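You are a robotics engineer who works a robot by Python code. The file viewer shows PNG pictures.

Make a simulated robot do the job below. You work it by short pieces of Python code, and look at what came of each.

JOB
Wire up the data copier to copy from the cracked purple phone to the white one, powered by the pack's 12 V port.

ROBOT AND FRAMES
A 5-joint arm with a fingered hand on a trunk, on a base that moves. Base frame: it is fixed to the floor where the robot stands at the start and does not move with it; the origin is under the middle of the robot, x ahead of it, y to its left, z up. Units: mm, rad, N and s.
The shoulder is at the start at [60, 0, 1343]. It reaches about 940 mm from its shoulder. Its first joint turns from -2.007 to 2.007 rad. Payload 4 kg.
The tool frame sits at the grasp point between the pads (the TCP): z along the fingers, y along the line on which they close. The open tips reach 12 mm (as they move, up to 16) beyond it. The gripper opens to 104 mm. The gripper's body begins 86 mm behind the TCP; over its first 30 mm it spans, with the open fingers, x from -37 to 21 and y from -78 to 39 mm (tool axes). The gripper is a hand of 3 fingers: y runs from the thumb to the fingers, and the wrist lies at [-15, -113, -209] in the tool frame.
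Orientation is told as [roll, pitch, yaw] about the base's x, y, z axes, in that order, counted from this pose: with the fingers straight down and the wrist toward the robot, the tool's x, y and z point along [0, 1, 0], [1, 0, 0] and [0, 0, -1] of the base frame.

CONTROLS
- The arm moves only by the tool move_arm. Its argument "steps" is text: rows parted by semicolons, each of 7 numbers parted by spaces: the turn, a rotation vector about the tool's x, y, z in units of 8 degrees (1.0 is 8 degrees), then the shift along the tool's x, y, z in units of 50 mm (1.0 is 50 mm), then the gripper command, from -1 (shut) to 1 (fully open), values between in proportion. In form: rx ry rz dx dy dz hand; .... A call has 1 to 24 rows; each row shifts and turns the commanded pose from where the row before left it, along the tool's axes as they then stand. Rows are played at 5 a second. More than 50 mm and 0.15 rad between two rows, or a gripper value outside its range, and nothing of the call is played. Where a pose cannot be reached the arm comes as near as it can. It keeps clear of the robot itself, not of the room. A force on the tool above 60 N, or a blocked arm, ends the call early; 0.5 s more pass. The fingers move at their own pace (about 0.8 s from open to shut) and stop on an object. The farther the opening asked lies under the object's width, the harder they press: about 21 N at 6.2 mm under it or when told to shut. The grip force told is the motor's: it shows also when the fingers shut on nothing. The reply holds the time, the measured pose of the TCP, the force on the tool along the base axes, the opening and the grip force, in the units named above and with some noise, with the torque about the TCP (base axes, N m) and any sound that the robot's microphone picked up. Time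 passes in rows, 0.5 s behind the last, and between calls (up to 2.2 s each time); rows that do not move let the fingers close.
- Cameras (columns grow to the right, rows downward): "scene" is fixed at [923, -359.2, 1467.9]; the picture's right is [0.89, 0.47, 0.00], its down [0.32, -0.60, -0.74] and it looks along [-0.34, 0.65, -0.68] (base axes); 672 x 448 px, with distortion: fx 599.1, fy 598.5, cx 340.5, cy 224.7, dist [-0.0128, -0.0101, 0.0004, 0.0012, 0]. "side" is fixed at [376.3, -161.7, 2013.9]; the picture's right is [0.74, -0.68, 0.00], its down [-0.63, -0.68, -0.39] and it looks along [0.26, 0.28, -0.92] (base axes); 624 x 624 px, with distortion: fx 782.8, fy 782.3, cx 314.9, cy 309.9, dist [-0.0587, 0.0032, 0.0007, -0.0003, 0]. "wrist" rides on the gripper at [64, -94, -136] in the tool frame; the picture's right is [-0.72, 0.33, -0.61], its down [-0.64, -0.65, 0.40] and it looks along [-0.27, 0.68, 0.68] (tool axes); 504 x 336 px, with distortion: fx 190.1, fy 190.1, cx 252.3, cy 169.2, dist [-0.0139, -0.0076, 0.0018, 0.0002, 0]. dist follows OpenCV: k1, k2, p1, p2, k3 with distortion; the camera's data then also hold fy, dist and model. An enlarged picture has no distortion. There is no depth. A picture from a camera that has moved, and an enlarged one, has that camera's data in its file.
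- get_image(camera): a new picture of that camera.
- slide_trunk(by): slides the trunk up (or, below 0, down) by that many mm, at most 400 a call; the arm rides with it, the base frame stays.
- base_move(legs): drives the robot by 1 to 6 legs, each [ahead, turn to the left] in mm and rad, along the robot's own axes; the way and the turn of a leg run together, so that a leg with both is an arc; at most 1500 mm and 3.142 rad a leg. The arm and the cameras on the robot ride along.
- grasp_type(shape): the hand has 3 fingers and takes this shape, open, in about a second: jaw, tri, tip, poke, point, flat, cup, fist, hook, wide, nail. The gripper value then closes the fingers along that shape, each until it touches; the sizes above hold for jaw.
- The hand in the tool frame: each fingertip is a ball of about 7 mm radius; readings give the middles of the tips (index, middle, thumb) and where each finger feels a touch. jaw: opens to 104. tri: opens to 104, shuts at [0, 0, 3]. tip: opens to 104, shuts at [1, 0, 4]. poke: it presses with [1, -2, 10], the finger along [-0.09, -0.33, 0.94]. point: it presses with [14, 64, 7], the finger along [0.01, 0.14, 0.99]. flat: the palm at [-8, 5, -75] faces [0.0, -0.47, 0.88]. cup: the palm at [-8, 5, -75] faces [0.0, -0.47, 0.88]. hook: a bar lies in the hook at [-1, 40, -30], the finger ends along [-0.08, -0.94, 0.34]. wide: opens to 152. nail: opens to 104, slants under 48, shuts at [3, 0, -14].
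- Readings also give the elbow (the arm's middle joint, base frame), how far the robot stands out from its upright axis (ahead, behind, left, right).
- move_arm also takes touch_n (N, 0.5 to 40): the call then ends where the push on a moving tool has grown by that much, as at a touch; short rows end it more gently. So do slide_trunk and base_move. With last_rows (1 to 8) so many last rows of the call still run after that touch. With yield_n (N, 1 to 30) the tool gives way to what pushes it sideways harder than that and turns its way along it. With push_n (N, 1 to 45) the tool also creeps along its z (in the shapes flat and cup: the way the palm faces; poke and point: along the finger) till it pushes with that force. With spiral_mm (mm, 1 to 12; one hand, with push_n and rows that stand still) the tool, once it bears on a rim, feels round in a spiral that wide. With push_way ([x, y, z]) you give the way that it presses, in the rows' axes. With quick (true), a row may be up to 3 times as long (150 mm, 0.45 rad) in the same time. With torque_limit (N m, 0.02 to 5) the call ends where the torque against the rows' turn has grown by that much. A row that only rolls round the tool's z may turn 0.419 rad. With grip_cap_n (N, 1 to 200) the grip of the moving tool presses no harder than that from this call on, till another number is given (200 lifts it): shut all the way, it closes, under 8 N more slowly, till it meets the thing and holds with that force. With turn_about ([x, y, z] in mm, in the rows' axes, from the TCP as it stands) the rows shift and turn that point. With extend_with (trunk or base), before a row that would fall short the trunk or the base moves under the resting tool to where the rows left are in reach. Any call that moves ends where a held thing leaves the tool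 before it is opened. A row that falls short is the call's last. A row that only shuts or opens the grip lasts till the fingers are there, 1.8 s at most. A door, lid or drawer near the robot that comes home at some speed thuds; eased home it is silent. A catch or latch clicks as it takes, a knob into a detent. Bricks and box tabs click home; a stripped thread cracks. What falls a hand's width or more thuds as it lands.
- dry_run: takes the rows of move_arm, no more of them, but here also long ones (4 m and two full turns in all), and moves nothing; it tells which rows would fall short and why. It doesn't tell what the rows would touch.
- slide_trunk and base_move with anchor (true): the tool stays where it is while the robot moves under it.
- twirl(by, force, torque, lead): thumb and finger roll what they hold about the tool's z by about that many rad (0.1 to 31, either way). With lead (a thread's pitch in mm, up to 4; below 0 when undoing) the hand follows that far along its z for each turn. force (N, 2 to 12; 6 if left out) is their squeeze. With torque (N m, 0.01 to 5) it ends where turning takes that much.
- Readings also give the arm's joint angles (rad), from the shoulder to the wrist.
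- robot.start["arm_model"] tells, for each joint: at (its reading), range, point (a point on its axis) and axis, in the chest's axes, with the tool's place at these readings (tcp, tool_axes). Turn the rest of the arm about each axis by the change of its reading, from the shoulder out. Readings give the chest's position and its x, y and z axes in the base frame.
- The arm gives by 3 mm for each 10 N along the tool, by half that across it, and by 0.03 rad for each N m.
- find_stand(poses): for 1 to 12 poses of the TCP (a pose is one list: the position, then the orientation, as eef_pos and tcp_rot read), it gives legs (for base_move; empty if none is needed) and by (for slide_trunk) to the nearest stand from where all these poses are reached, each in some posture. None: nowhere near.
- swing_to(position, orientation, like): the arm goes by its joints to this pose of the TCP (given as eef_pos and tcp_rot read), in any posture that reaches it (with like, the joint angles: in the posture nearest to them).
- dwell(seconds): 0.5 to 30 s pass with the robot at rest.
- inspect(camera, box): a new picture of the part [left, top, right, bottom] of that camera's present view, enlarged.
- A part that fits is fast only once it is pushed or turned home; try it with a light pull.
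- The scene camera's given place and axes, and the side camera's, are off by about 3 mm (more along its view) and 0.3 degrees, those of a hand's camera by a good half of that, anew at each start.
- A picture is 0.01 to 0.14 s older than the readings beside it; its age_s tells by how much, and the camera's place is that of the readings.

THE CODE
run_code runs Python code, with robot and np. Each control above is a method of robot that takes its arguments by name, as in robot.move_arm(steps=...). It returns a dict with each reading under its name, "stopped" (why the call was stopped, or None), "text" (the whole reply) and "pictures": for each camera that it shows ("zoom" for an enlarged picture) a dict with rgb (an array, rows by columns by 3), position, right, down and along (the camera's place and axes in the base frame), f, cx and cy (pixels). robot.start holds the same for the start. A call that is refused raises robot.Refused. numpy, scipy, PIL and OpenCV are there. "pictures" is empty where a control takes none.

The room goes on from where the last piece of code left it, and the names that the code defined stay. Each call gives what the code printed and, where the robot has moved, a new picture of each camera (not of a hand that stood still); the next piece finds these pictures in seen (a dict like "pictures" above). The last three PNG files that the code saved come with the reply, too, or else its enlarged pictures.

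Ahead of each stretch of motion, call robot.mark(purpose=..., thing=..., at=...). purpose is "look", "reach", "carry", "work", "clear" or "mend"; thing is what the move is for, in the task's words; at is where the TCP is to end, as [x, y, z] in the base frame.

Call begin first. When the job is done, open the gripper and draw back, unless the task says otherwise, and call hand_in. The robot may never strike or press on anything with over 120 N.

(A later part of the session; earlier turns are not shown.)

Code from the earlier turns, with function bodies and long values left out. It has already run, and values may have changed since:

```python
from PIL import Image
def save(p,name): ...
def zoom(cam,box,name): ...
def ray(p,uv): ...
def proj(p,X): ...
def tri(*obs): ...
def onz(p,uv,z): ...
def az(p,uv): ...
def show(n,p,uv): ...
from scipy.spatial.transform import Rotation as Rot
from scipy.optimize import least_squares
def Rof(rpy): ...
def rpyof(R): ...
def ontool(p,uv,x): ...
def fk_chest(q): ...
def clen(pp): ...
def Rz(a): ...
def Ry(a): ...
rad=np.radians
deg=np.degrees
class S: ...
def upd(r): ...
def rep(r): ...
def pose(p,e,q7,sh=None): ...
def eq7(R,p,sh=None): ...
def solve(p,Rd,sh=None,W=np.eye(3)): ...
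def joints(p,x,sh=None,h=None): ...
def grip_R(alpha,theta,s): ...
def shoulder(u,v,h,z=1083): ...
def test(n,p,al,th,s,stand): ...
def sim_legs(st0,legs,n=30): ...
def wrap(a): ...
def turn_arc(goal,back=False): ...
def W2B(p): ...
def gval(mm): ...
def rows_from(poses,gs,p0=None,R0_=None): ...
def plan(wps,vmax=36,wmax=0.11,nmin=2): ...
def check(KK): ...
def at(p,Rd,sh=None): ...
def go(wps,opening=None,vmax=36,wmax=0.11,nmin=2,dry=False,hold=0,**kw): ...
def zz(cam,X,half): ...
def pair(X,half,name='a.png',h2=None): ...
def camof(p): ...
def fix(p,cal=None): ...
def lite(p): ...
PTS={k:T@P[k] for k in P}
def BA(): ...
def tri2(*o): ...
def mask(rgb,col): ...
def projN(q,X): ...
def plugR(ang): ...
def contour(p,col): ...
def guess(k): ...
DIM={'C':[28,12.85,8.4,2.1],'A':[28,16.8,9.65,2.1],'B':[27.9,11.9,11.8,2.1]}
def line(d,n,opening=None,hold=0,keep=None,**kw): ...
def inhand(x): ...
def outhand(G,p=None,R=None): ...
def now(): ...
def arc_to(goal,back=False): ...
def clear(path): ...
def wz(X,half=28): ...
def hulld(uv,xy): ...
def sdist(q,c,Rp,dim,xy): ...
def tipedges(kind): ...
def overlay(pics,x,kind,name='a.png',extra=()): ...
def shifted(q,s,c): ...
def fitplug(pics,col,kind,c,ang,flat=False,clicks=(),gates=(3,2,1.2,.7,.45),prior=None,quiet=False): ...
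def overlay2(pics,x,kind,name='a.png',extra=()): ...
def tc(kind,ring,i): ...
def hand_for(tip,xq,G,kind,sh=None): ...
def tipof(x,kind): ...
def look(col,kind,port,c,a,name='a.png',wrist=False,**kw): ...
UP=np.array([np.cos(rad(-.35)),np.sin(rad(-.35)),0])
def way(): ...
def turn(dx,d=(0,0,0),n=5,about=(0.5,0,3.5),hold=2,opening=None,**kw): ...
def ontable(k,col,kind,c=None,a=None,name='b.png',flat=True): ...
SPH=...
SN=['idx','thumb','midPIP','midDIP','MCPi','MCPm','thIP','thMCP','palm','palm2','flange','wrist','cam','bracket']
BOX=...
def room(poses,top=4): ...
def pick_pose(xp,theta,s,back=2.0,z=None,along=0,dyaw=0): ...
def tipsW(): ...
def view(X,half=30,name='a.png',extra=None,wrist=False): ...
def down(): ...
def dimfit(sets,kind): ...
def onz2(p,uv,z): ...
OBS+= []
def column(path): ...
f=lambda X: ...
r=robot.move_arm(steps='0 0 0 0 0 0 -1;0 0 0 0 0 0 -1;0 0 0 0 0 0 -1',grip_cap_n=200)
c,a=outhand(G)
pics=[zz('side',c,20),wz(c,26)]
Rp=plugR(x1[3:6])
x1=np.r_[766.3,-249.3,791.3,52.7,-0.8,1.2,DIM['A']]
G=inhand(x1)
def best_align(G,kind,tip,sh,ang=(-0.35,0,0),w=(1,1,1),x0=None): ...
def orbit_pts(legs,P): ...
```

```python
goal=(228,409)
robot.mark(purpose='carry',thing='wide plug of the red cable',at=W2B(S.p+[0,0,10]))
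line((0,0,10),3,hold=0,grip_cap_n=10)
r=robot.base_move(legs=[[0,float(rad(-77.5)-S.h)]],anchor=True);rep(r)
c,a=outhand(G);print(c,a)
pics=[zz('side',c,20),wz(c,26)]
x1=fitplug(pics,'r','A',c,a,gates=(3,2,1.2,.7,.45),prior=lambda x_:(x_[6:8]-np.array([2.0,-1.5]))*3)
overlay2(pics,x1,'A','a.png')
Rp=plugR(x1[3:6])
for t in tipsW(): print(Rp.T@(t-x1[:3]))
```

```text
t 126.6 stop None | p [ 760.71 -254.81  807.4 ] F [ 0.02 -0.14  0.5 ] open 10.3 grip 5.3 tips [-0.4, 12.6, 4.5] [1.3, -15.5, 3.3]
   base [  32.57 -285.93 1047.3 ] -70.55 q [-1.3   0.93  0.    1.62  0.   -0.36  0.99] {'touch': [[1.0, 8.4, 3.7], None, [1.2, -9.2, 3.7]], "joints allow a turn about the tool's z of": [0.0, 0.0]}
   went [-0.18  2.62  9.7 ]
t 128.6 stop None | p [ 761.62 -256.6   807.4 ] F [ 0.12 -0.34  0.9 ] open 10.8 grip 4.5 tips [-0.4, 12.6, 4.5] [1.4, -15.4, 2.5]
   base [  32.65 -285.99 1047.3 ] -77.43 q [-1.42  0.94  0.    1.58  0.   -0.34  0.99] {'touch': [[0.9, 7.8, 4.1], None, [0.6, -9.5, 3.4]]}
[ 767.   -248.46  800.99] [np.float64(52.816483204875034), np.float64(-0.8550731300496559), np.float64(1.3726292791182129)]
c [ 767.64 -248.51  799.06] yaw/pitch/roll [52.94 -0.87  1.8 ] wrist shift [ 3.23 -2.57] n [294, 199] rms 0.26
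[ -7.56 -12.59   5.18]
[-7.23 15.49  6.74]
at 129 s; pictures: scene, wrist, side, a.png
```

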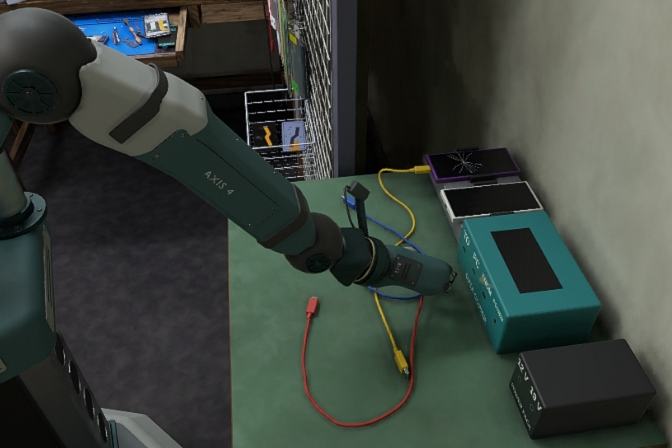

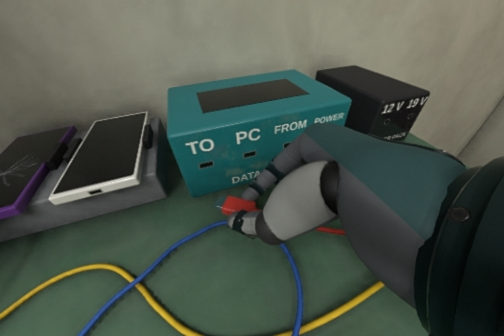

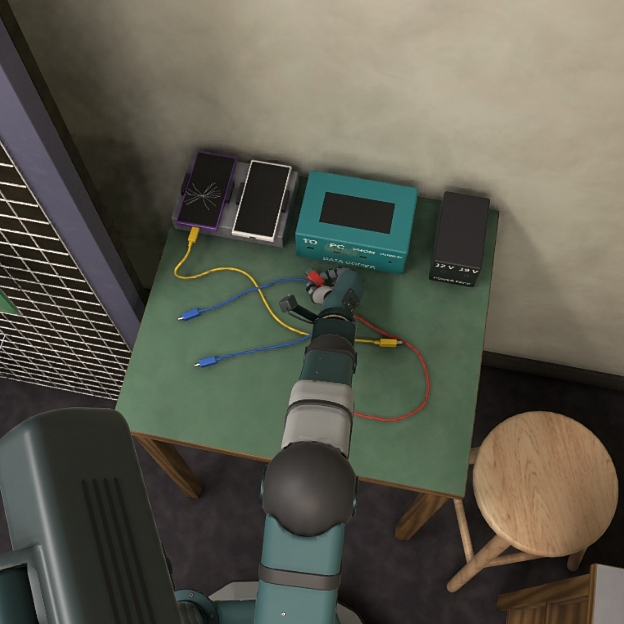

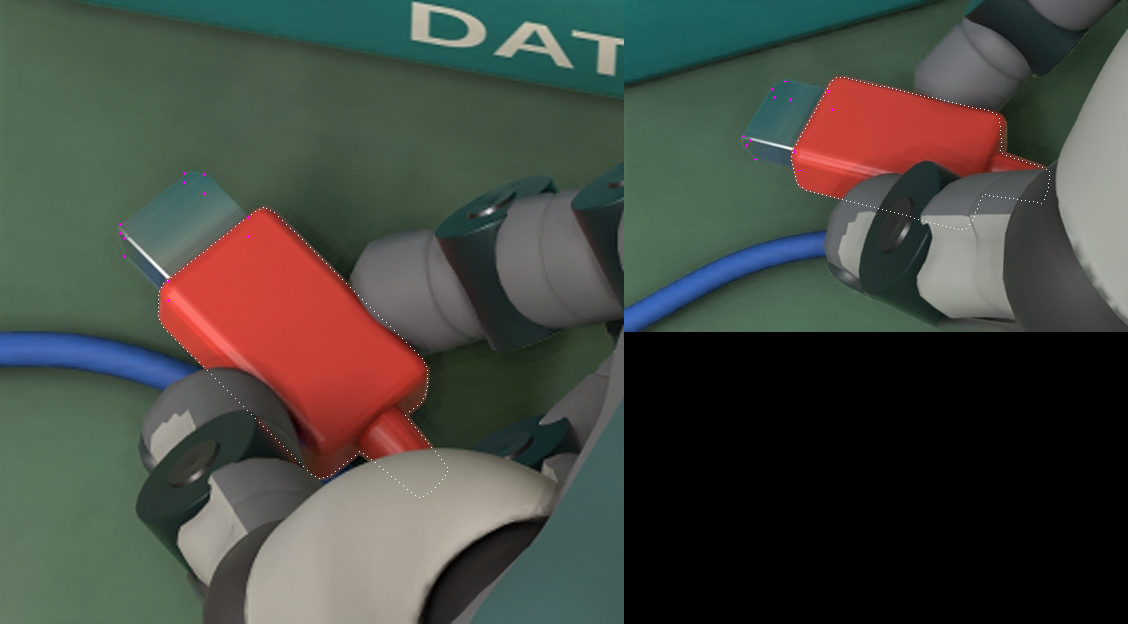

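```python
leg=arc_to(goal,back=True);path,tp=orbit_pts([leg],S.p);print(leg,deg(path[-1,2]),clear(path),column(path),tp[::6].round())
path,tq=orbit_pts([leg],tipof(x1,'A'));print(tq[::6].round())
robot.mark(purpose='carry',thing='wide plug of the red cable',at=W2B([*tp[-1],S.p[2]]))
r=robot.move_arm(steps='0 0 0 0 0 0 -1',grip_cap_n=20);rep(r)
assert 9<r['opening']<14
r=robot.base_move(legs=[leg]);rep(r)
c,a=outhand(G);print(c,a)
pics=view(c,24,'b.png',wrist=True)
```

```text
[-752.0667092109998, -0.9867834890300493] -133.96924539600846 (132, (470, 28), (97, 226)) 34 [[ 762. -257.]
 [ 735. -251.]
 [ 710. -240.]
 [ 688. -225.]
 [ 669. -206.]
 [ 654. -183.]]
[[ 782. -230.]
 [ 760. -229.]
 [ 739. -223.]
 [ 719. -214.]
 [ 702. -201.]
 [ 688. -185.]]
t 129.1 stop None | p [ 761.5  -256.26  807.5 ] F [-0.32 -0.26  0.4 ] open 10.5 grip 9.0 tips [1.0, 12.4, 4.3] [1.4, -15.4, 2.5]
   base [  32.57 -285.93 1047.3 ] -77.4 q [-1.42  0.94  0.    1.58  0.   -0.34  0.99] {'mean force': [0.11, -0.03, -0.33], 'touch': [[1.3, 8.0, 3.7], None, [0.6, -8.9, 3.1]], "joints allow a turn about the tool's z of": [0.0, 0.0]}
t 133.7 stop None | p [ 650.35 -185.94  807.1 ] F [0.48 0.14 0.3 ] open 11.5 grip 9.1 tips [1.0, 12.4, 4.3] [1.4, -15.4, 2.5]
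   base [ 236.98  414.28 1047.1 ] -135.06 q [-1.42  0.94  0.    1.59  0.   -0.34  0.99] {'touch': [[1.2, 8.4, 4.5], None, [0.6, -9.1, 3.3]], 'cut short': 'leg 1'}
[ 660.09 -186.12  800.67] [np.float64(-4.880405255083704), np.float64(-0.968911835314862), np.float64(1.4314060387853897)]
at 134 s; pictures: scene, wrist, side, b.png
```

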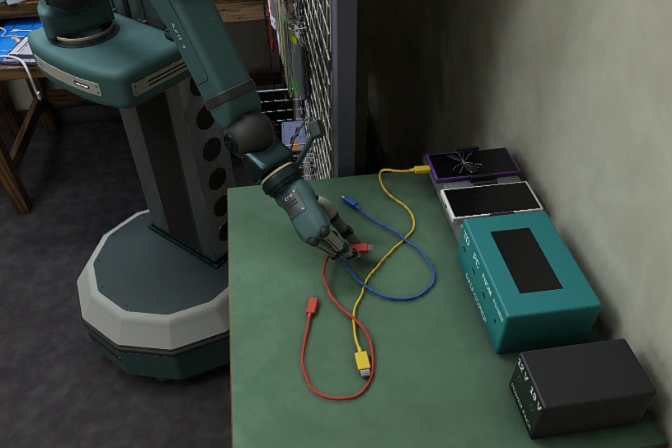

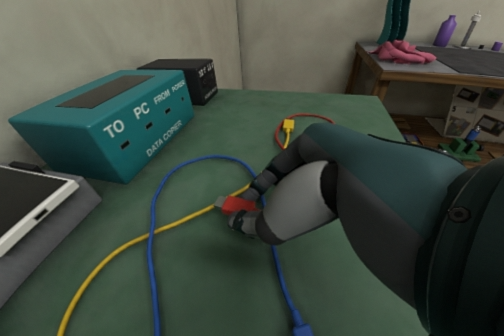

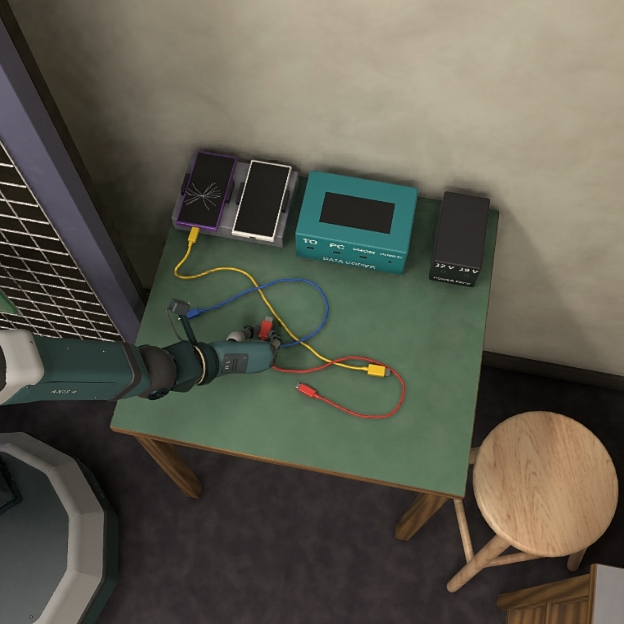

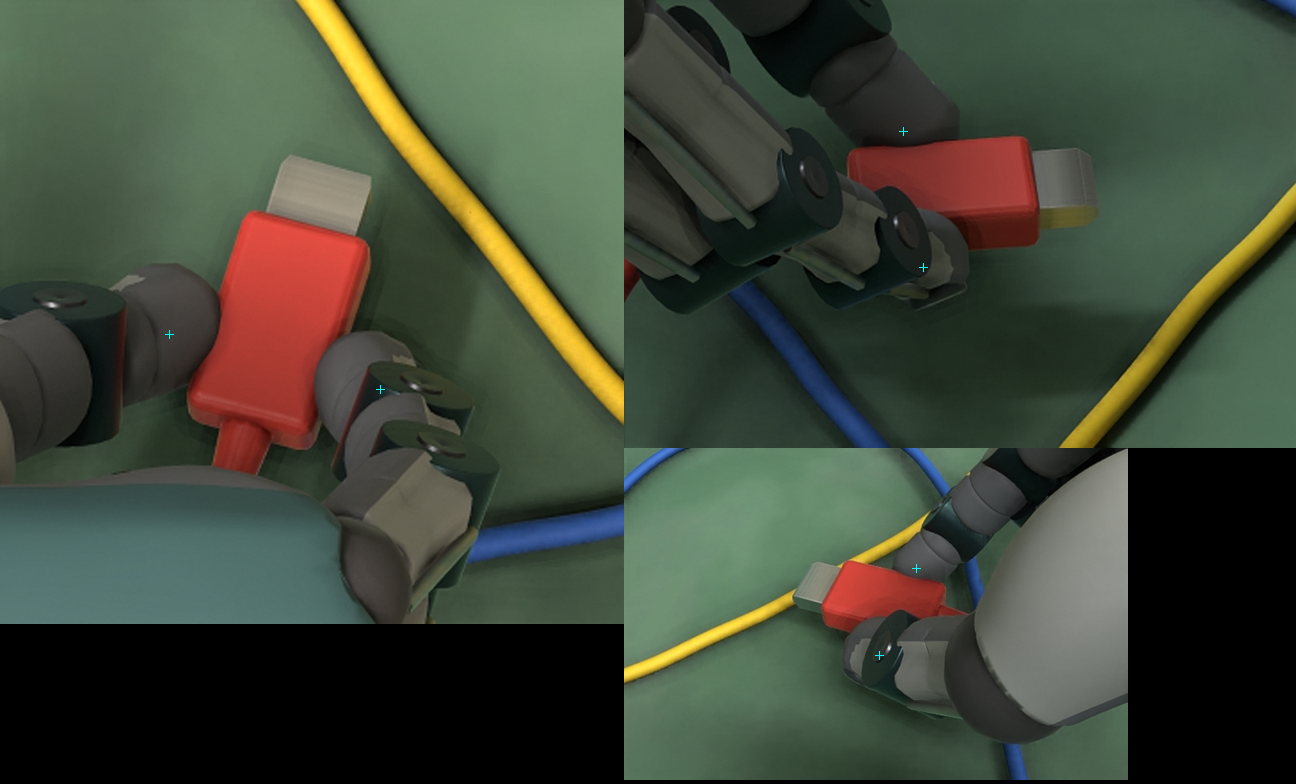

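```python
print(r['text'])
pics=[zz('side',c+[5,0,0],20),zz('scene',c+[5,0,0],18),wz(c,26)]
x1=fitplug(pics,'r','A',c,a,gates=(3,2,1.2,.7,.45))
overlay2(pics,x1,'A','a.png')
Rp=plugR(x1[3:6])
for t in tipsW(): print(Rp.T@(t-x1[:3]))
z=robot.inspect(camera='scene',box=[60,0,360,200])['pictures']['zoom'];Image.fromarray(z['rgb']).resize((1344,896),Image.LANCZOS).save('b.png')
```

```text
time: 133.7
eef_pos: [633.9, 236.0, 807.1]
tcp_rot: [0.753, -0.008, -1.034]
contact_force: [0.3, 0.4, 0.3]
torque: [0.0, 0.03, 0.03]
opening: 11.5
grip_force: 9.1
shape: tip
fingertips: [[1.0, 12.4, 4.3], [-7.8, -3.0, -57.6], [1.4, -15.4, 2.5]]
touch: [[1.2, 8.4, 4.5], -, [0.6, -9.1, 3.3]]
joint angles: [-1.421, 0.941, 0.0, 1.587, 0.0, -0.342, 0.995]
elbow: [216.8, 328.0, 1216.7]
trunk travel left (down, up): [-560.0, 430.0]
robot x, y, heading: [-53.9, 474.6, -1.725]
stands out: [286.0, 286.0, 739.0, 326.0]
chest position: [-54.9, 474.1, 1047.1]
chest axes: [[-0.1509, -0.9885, 0.0], [0.9885, -0.1509, -0.0003], [0.0003, 0.0, 1.0]]
cut short: leg 1
c [ 658.33 -184.18  804.03] yaw/pitch/roll [-4.33  1.54  6.81] wrist shift [ 1.06 -1.87] n [307, 183, 187] rms 0.17
[ -4.42 -14.65   2.59]
[-4.7  13.14  0.66]
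at 134 s; pictures: a.png, b.png
```

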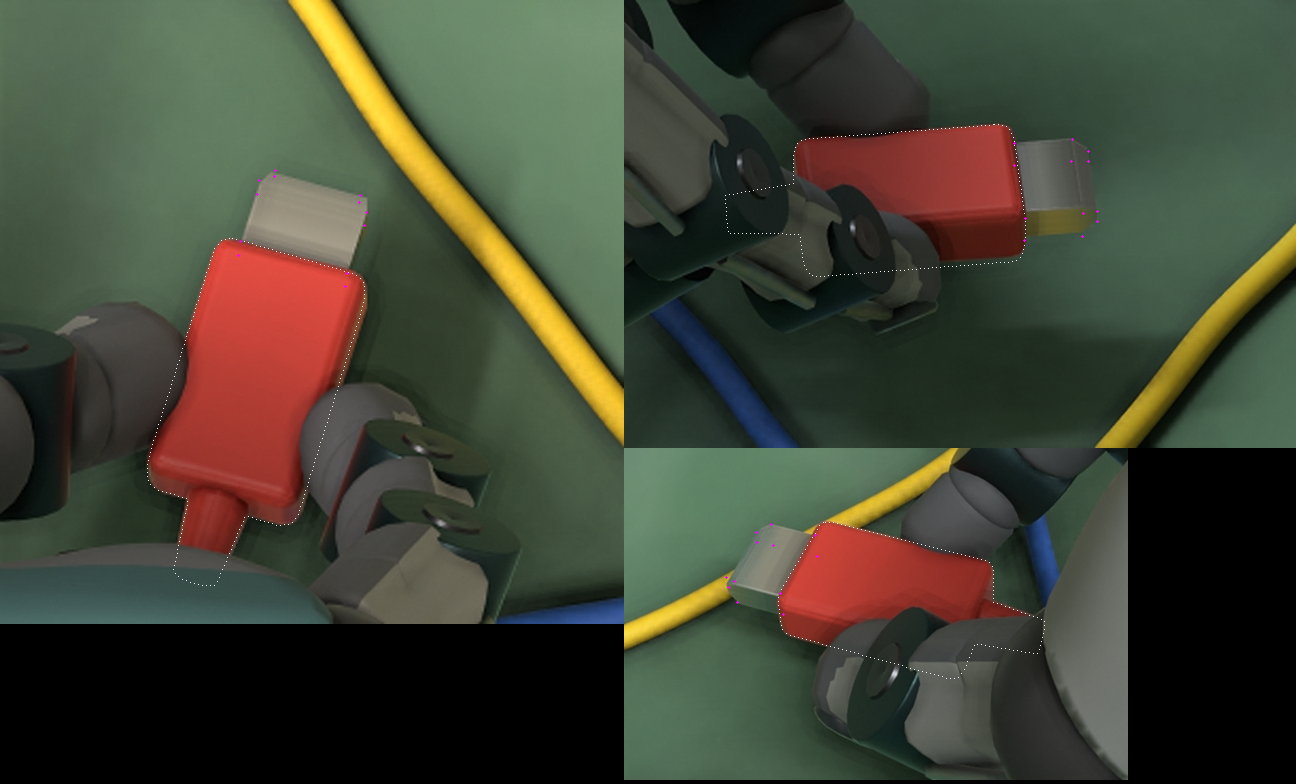

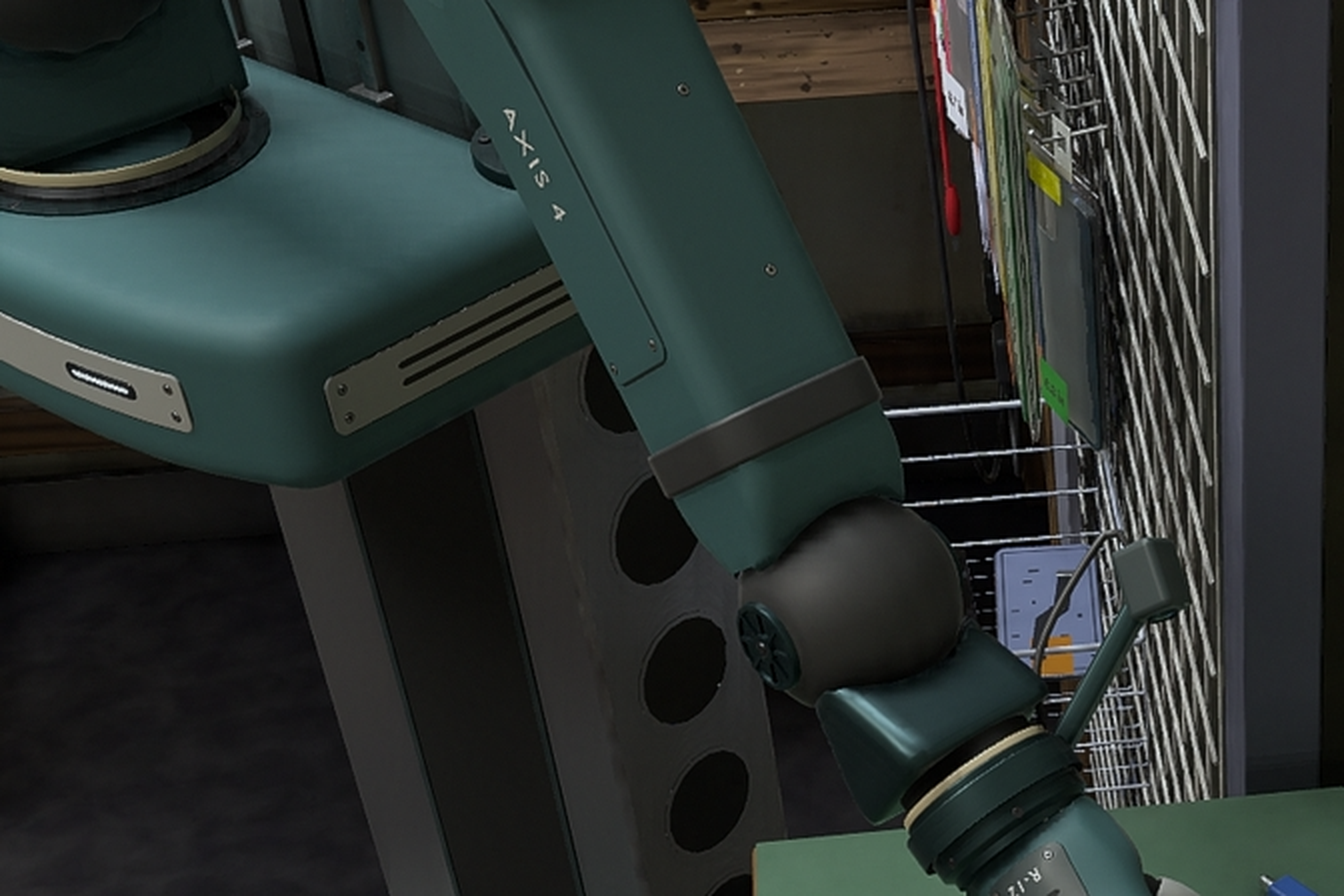

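```python
G=inhand(x1)
for w in [(1,1,1),(1,.7,1),(1,.5,1)]:
    p,xq,R,err=best_align(G,'A',PTS['TO']+UP*9,S.sh,w=w);print(w,p,deg(xq),'err',err.round(1),outhand(G,p,R)[1],joints(p,xq))
room([(p,R)])
```

```text
(1, 1, 1) [ 789.53 -234.37  828.28] [121.07  53.1 ] err [ 1.6 -1.7  3.8] [np.float64(3.4740161934610327), np.float64(1.7734319796870568), np.float64(1.50870620203835)] {'q': array([-1.52,  1.25,  0.9 , -0.03,  0.93]), 'D': 658, 'rho': np.float64(-48.0), 'W': array([ 630., -113.,  958.])}
(1, 0.7, 1) [ 789.45 -234.1   827.61] [120.12  54.08] err [ 1.4 -3.   3.4] [np.float64(2.9863513253549265), np.float64(3.0191797791881005), np.float64(1.2927674343976634)] {'q': array([-1.52,  1.25,  0.91, -0.06,  0.94]), 'D': 656, 'rho': np.float64(-48.1), 'W': array([ 628., -111.,  953.])}
(1, 0.5, 1) [ 789.37 -233.76  826.75] [118.91  55.32] err [ 1.1 -4.6  2.8] [np.float64(2.3876024686054063), np.float64(4.629334263112816), np.float64(1.0392184877593882)] {'q': array([-1.52,  1.25,  0.93, -0.1 ,  0.97]), 'D': 653, 'rho': np.float64(-48.1), 'W': array([ 626., -108.,  947.])}
   room [(9.8, ('idx', 'copier')), (10.2, ('thumb', 'copier')), (22.8, ('thIP', 'copier')), (27.5, ('thumb', 'phones'))]
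at 134 s; pictures: none, as the robot has not moved
```

```python
p,xq,R,err=best_align(G,'A',PTS['TO']-UP*5,S.sh,w=(.9,.75,1));print(p,err)
pm=S.p+(p-S.p)*0.6;pm[2]=p[2]-2
robot.mark(purpose='carry',thing='wide plug of the red cable',at=W2B(p))
go([(pm,np.array(eq7(S.R,S.p))*0.3+xq*0.7),(p,xq)],vmax=22,hold=1)
c,a=outhand(G)
x1=look('r','A','TO',c,a,wrist=True,gates=(3,2,1.2,.7,.45))
```

```text
[ 775.45 -233.78  827.98] [ 1.45 -2.32  2.93]
rows 8 qmin [-1.51  0.95  0.98 -0.33  0.93] qmax [-1.43  1.21  1.56 -0.09  0.99] Dmax 647 ok
t 135.8 stop None | p [ 774.58 -233.61  828.6 ] F [-0.06 -0.08 -0.1 ] open 10.4 grip 9.1 tips [1.0, 12.4, 4.3] [2.5, -14.6, 2.7]
   base [ 237.06  414.22 1047.1 ] -135.08 q [-1.51  1.21  0.    0.98  0.   -0.09  0.94] {'touch': [[0.6, 8.1, 3.8], None, [1.5, -8.9, 3.1]], "joints allow a turn about the tool's z of": [0.0, 0.0]}
   miss [-0.86  0.17  0.62] [-0.12 -0.26  0.08]
c [ 784.32 -232.27  825.97] yaw/pitch/roll [2.11 3.81 4.26] wrist shift [ 2.55 -2.1 ] n [194, 126, 155] rms 0.18
tip - port [-3.93 -1.02  1.76]
at 136 s; pictures: scene, wrist, side, a.png
```

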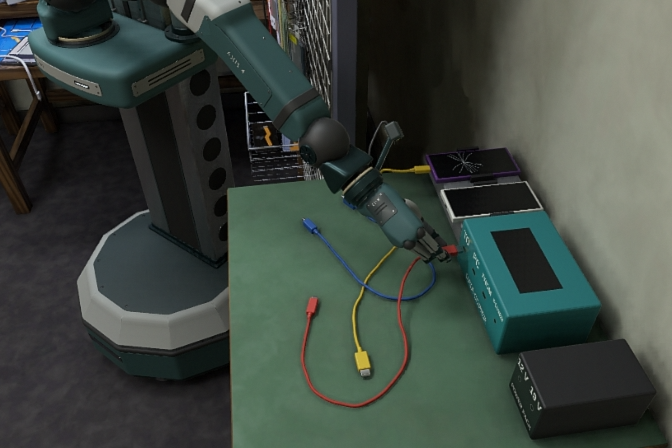

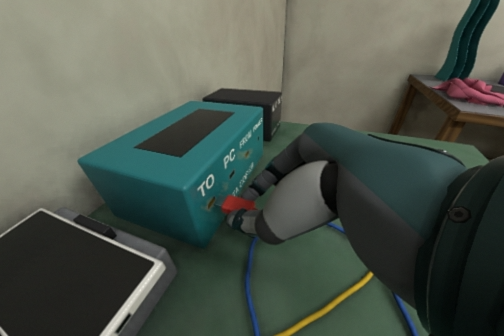

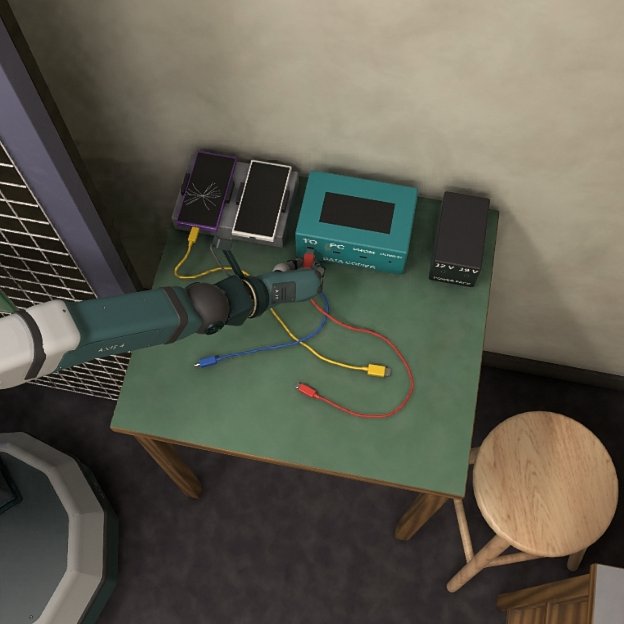

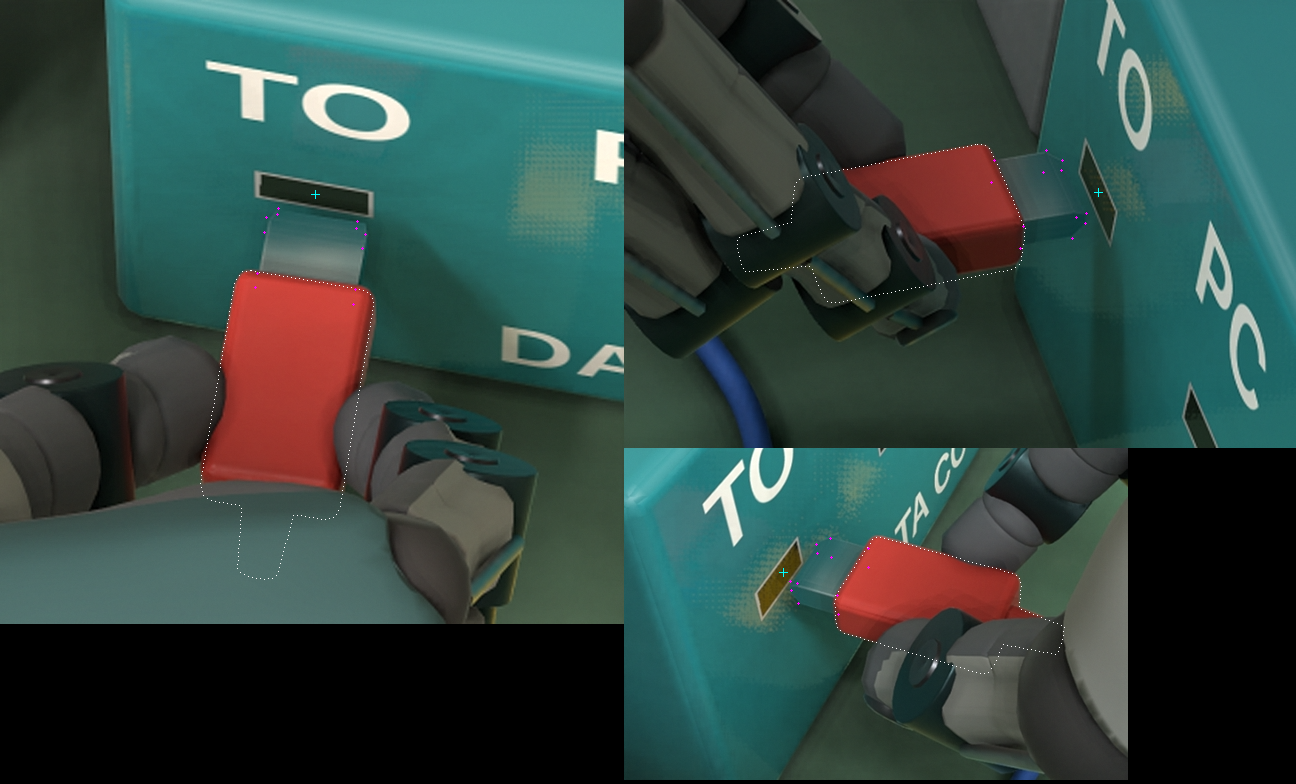

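```python
G=inhand(x1)
p,xq,R,err=best_align(G,'A',PTS['TO']-UP*1.5,S.sh,w=(.85,.75,1));print(p-S.p,err,deg(xq-np.array(eq7(S.R,S.p))))
tip=tipof(x1,'A');about=S.R.T@(tip-S.p)
robot.mark(purpose='work',thing='wide plug of the red cable into TO',at=W2B(p+UP*10))
turn(xq-np.array(eq7(S.R,S.p)),d=PTS['TO']-UP*1.5-tip,n=2,about=about,hold=0)
line(UP*7,4,hold=0,touch_n=4)
c,a=outhand(G)
x1=look('r','A','TO',c,a,wrist=True,gates=(3,2,1.2,.7,.45))
```

```text
[ 2.5   0.39 -1.2 ] [ 2.04 -2.85  3.86] [-1.23 -2.34]
   turn [-2.26  0.71  1.33] cam z 954.2
t 136.8 stop None | p [ 777.85 -234.4   826.5 ] F [ 0.32 -0.24  0.3 ] open 9.7 grip 8.4 tips [0.2, 12.1, 4.0] [2.5, -14.6, 2.7]
   base [ 236.98  414.28 1047.1 ] -135.08 q [-1.51  1.22  0.    0.98  0.   -0.12  0.89] {'touch': [[0.5, 7.5, 3.8], None, [2.4, -8.7, 4.0]], "joints allow a turn about the tool's z of": [0.0, 0.0]}
   went [ 3.27 -0.79 -2.1 ] mean F [0. 0. 0.]
t 138.1 stop None | p [ 783.85 -233.85  827.8 ] F [-1.79 -0.92 -0.4 ] open 10.2 grip 17.1 tips [1.1, 11.4, 4.0] [1.0, -14.2, 3.0]
   base [ 236.7   414.24 1047.1 ] -135.1 q [-1.52  1.24  0.    0.94  0.   -0.1   0.89] {'touch': [[0.7, 8.1, 3.8], None, [1.1, -8.6, 2.3]], "joints allow a turn about the tool's z of": [0.0, 0.0]}
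   went [6.   0.55 1.3 ]
c [ 791.27 -232.71  823.58] yaw/pitch/roll [9.32 3.51 0.74] wrist shift [ 0.95 -2.55] n [168, 89, 150] rms 0.18
tip - port [ 2.74  1.44 -0.75]
at 138 s; pictures: scene, wrist, side, a.png
```

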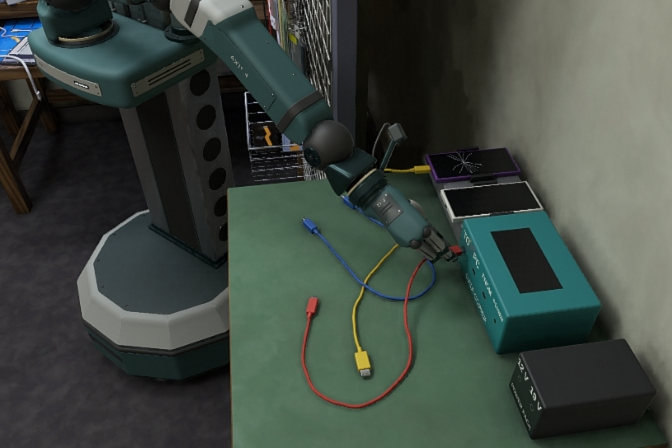

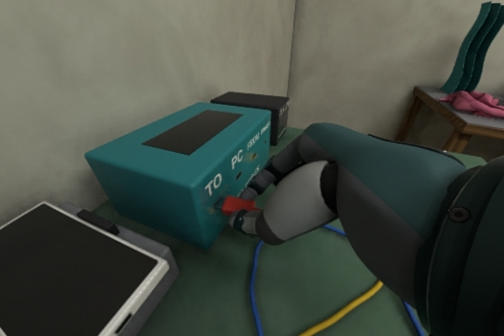

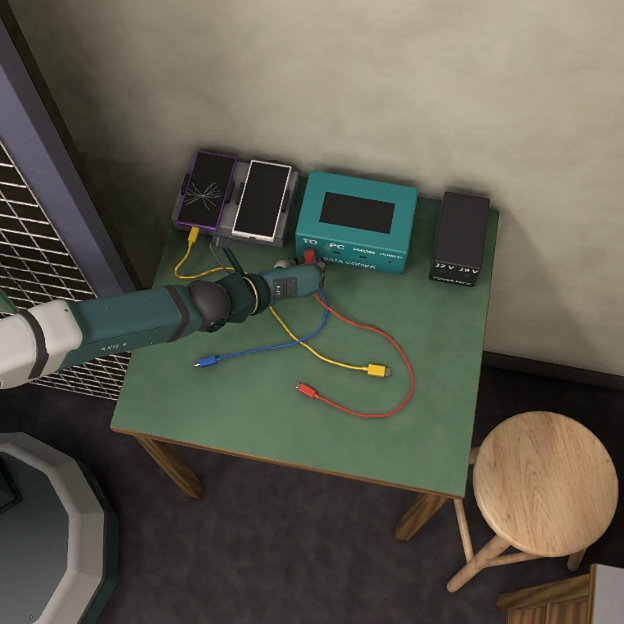

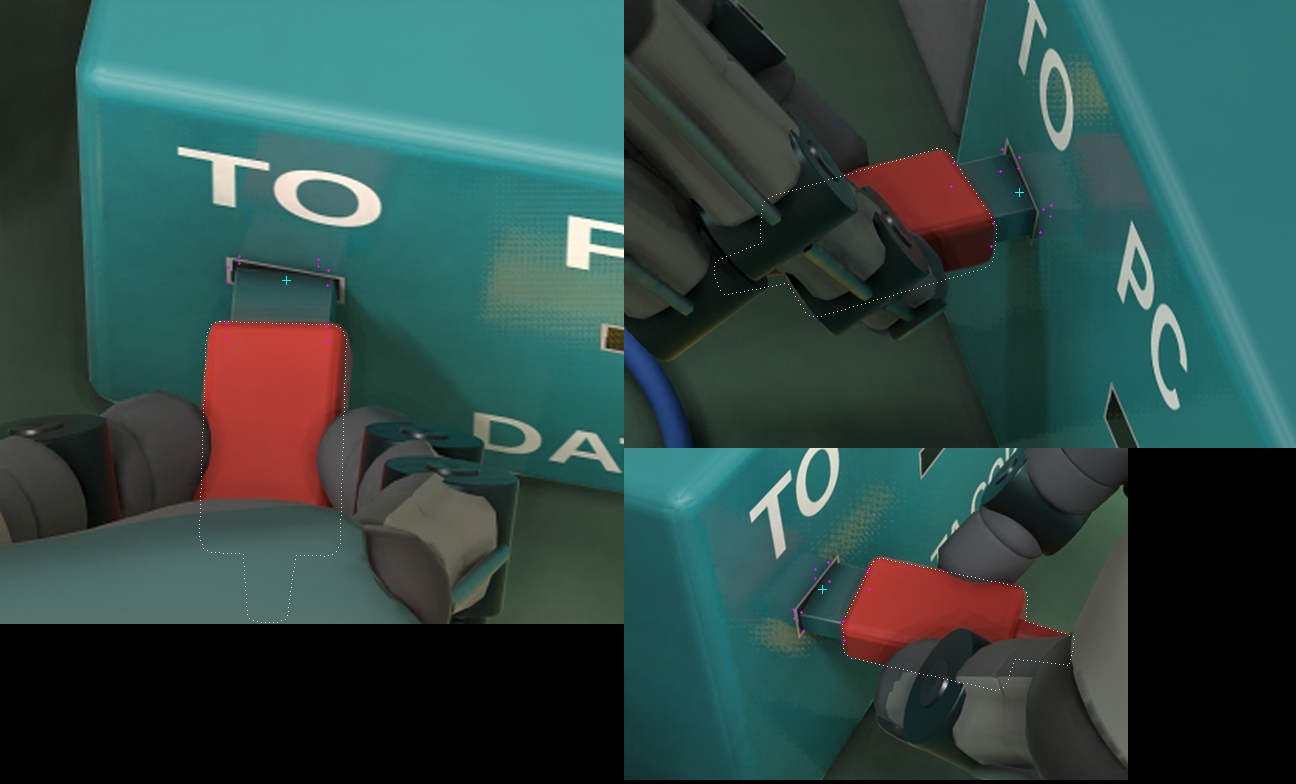

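```python
G=inhand(x1);about=S.R.T@(x1[:3]-plugR(x1[3:6])@[5,0,0]-S.p)
turn((rad(-0.3),rad(2.5)),d=(0.3,3.0,1.8),n=2,about=about,hold=2)
c,a=outhand(G)
x1=look('r','A','TO',c,[5,2,2],wrist=True,gates=(3,2,1.2,.7,.45))
```

```text
turn [ 1.23 -1.83 -1.1 ] cam z 957.0
t 139.2 stop None | p [ 783.58 -231.17  827.9 ] F [-3.17 -0.77 -0.3 ] open 8.9 grip 20.0 tips [1.5, 12.5, 4.0] [1.0, -14.2, 3.0]
   base [ 236.66  414.02 1047.1 ] -135.09 q [-1.52  1.23  0.    0.96  0.   -0.11  0.94] {'mean force': [-2.16, -3.45, -0.87], 'touch': [[1.7, 7.2, 3.6], None, [1.0, -9.7, 3.0]], "joints allow a turn about the tool's z of": [0.0, 0.0]}
   went [-0.26  2.68  0.1 ] mean F [-3.79 -1.5  -0.87]
c [ 791.29 -231.14  824.45] yaw/pitch/roll [6.05 3.07 2.41] wrist shift [ 1.6  -1.54] n [162, 102, 154] rms 0.17
tip - port [ 2.94  1.7  -0.06]
at 139 s; pictures: scene, wrist, side, a.png
```

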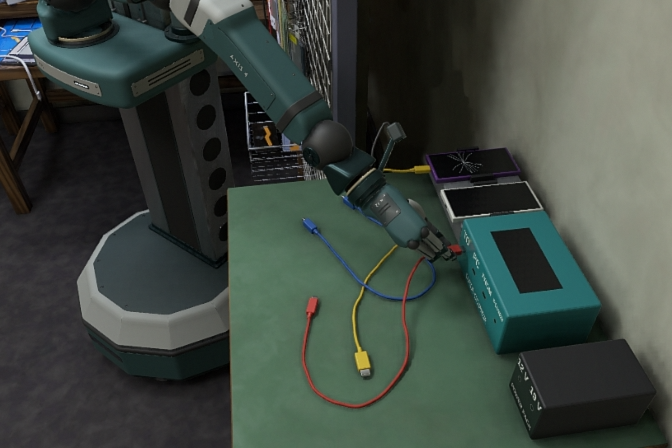

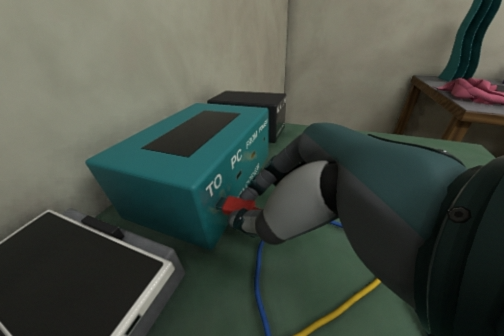

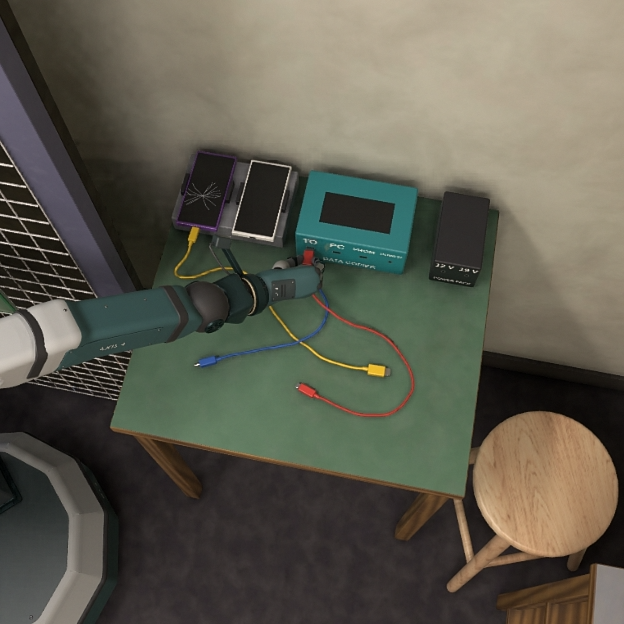

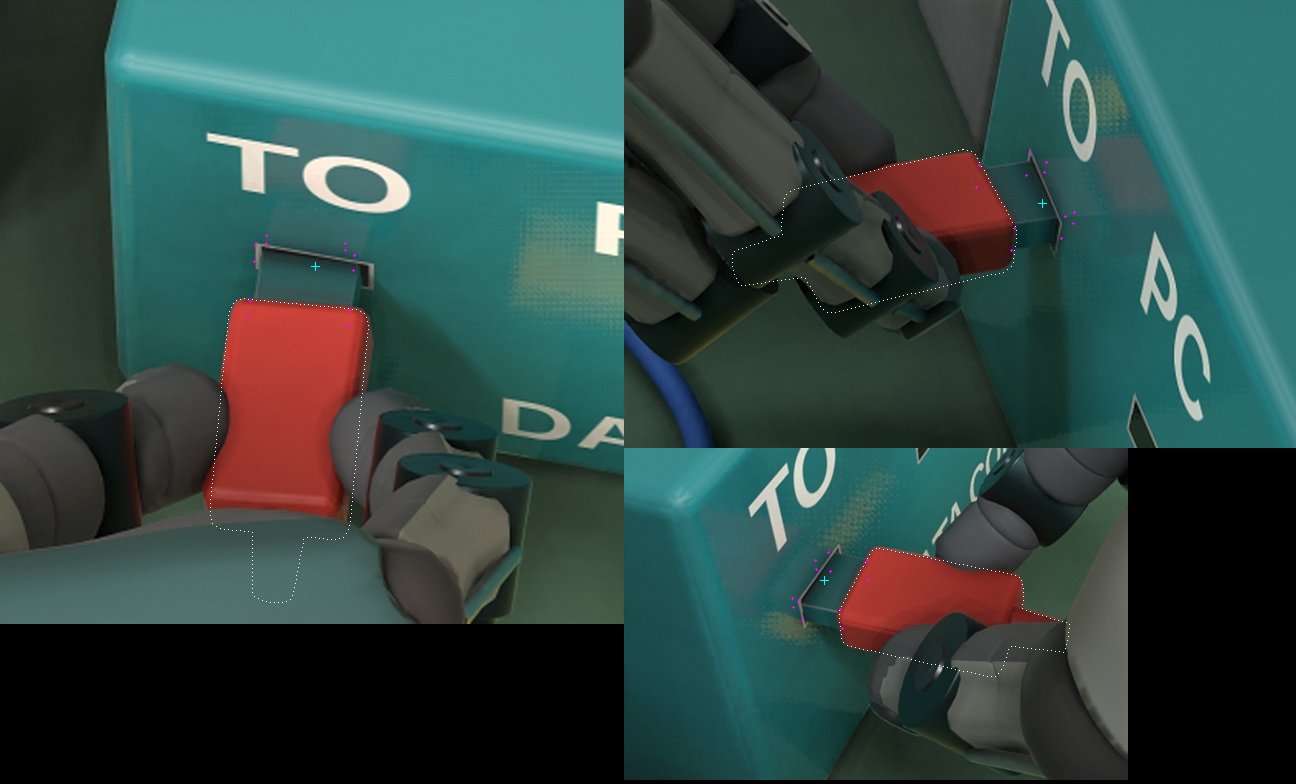

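```python
G=inhand(x1)
r=turn((0,0),d=(0,0.6,0.5),n=3,hold=9,push_n=14,push_way=way(),grip_cap_n=200)
print(r['text'])
c,a=outhand(G)
x1=look('r','A','TO',c,[2,1,1],wrist=True,gates=(3,2,1.2,.7,.45))
```

```text
turn [-0.   -0.    0.03] cam z 956.7
t 141.9 stop None | p [ 785.54 -231.37  827.3 ] F [-11.32  -2.22   0.2 ] open 9.3 grip 20.7 tips [1.4, 13.0, 3.8] [1.0, -14.2, 3.0]
   base [ 235.22  414.08 1047.1 ] -135.07 q [-1.52  1.24  0.    0.95  0.   -0.1   0.95] {'mean force': [-10.36, -9.06, -0.84], 'touch': [[0.8, 7.9, 4.1], None, [1.1, -9.5, 2.6]], "joints allow a turn about the tool's z of": [0.0, 0.0]}
   went [ 1.96 -0.2  -0.6 ] mean F [-13.71  -1.15  -0.84]
time: 141.9
eef_pos: [769.7, 279.6, 827.3]
tcp_rot: [0.793, -0.113, -0.913]
contact_force: [-7.8, -8.5, 0.2]
mean force: [-10.36, -9.06, -0.84]
torque: [-0.03, 0.06, -0.04]
opening: 9.3
grip_force: 20.7
shape: tip
fingertips: [[1.4, 13.0, 3.8], [-7.8, -3.0, -57.6], [1.0, -14.2, 3.0]]
touch: [[0.8, 7.9, 4.1], -, [1.1, -9.5, 2.6]]
joint angles: [-1.52, 1.236, 0.0, 0.948, 0.0, -0.103, 0.948]
elbow: [261.2, 348.2, 1126.6]
joints allow a turn about the tool's z of: [0.0, 0.0]
trunk travel left (down, up): [-560.0, 430.0]
robot x, y, heading: [-54.0, 474.4, -1.725]
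stands out: [286.0, 286.0, 869.0, 326.0]
chest position: [-56.2, 472.9, 1047.1]
chest axes: [[-0.1512, -0.9885, -0.0008], [0.9885, -0.1512, 0.0002], [-0.0003, -0.0007, 1.0]]
c [ 792.44 -231.77  825.85] yaw/pitch/roll [7.21 5.26 6.76] wrist shift [-0.6   0.33] n [151, 105, 138] rms 0.21
tip - port [3.98 1.53 2.22]
at 142 s; pictures: scene, wrist, side, a.png
```

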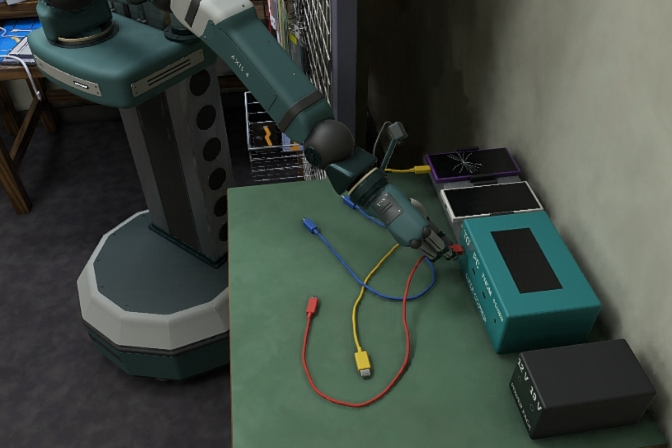

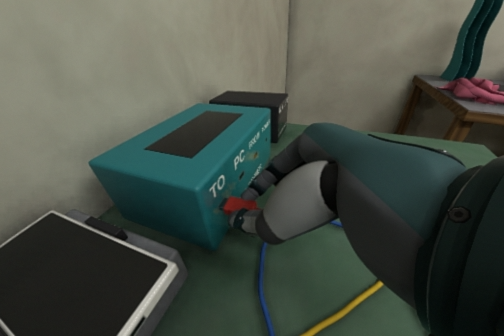

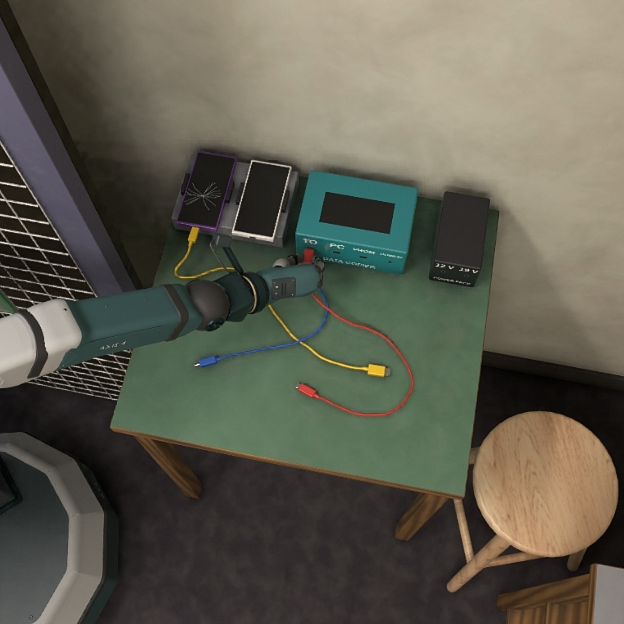

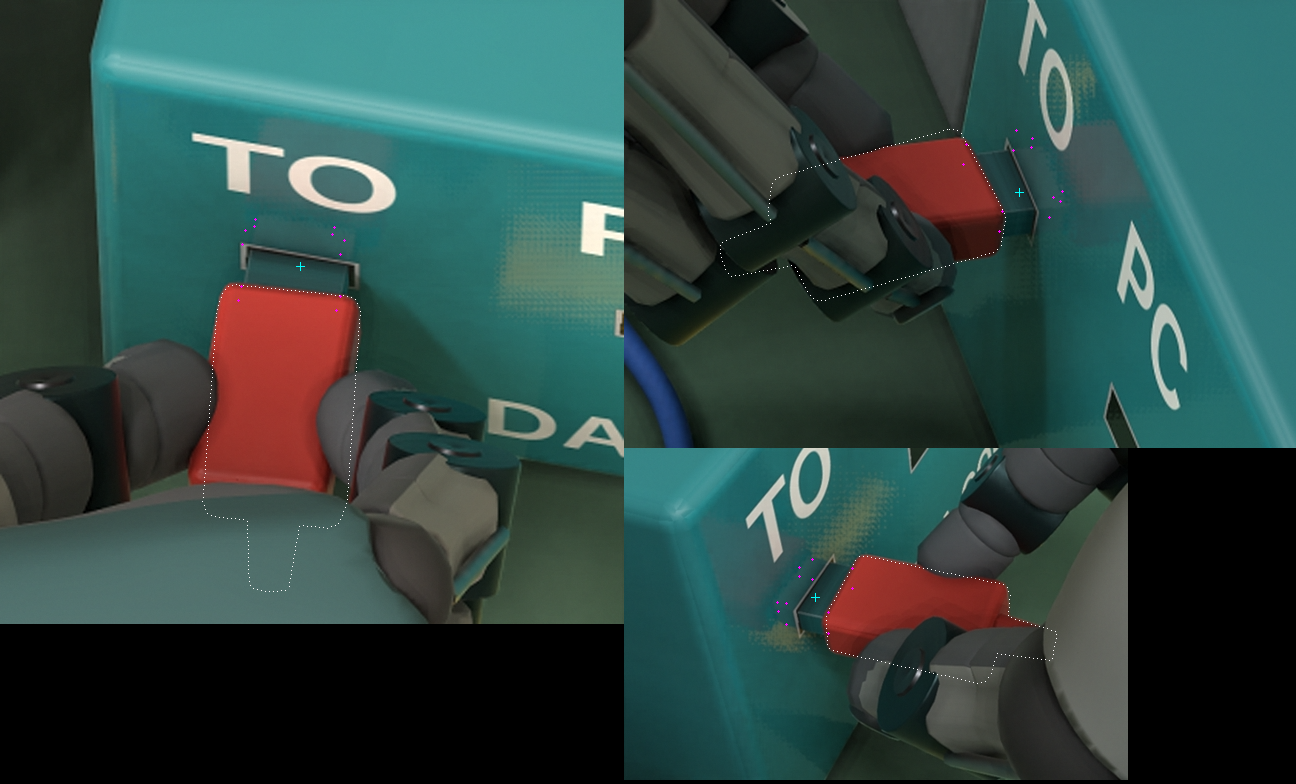

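```python
r=turn((0,0),d=(0,0,0),n=1,hold=10,push_n=21,push_way=way())
print(r['text'])
pics=view(PTS['TO']-UP*12,22,'a.png',wrist=True)
```

```text
turn [0. 0. 0.] cam z 955.9
t 143.8 stop None | p [ 792.92 -230.97  828.7 ] F [-17.11   2.91   2.1 ] open 9.3 grip 21.3 tips [0.9, 11.1, 3.8] [-1.2, -14.2, 3.1]
   base [ 235.09  414.42 1046.6 ] -135.08 q [-1.53  1.26  0.    0.9   0.   -0.08  0.95] {'mean force': [-12.51, -8.81, -0.49], 'touch': [[0.8, 7.1, 4.2], None, [-1.0, -10.0, 3.6]], 'out of reach, approached as far as the arm can': "row 9 (row 9: the arm can't take that pose from this posture; short by 0.0 mm and 0.0 rad)", "joints allow a turn about the tool's z of": [0.0, 0.0], 'heard': 'snap'}
   went [7.38 0.4  1.4 ] mean F [-15.3    0.33  -0.49]
time: 143.8
eef_pos: [775.4, 284.3, 828.7]
tcp_rot: [0.797, -0.11, -0.91]
contact_force: [-15.5, -7.8, 2.1]
mean force: [-12.51, -8.81, -0.49]
torque: [0.03, 0.11, -0.07]
opening: 9.3
grip_force: 21.3
shape: tip
fingertips: [[0.9, 11.1, 3.8], [-7.8, -3.0, -57.6], [-1.2, -14.2, 3.1]]
touch: [[0.8, 7.1, 4.2], -, [-1.0, -10.0, 3.6]]
joint angles: [-1.527, 1.258, 0.0, 0.899, 0.0, -0.077, 0.949]
elbow: [263.1, 347.9, 1114.8]
out of reach, approached as far as the arm can: row 9 (row 9: the arm can't take that pose from this posture; short by 0.0 mm and 0.0 rad)
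joints allow a turn about the tool's z of: [0.0, 0.0]
trunk travel left (down, up): [-560.0, 430.0]
robot x, y, heading: [-54.0, 474.4, -1.725]
stands out: [286.0, 286.0, 874.0, 326.0]
chest position: [-56.5, 473.1, 1046.6]
chest axes: [[-0.1514, -0.9885, -0.0009], [0.9885, -0.1514, 0.0011], [-0.0013, -0.0007, 1.0]]
heard: snap
at 144 s; pictures: scene, wrist, side, a.png
```

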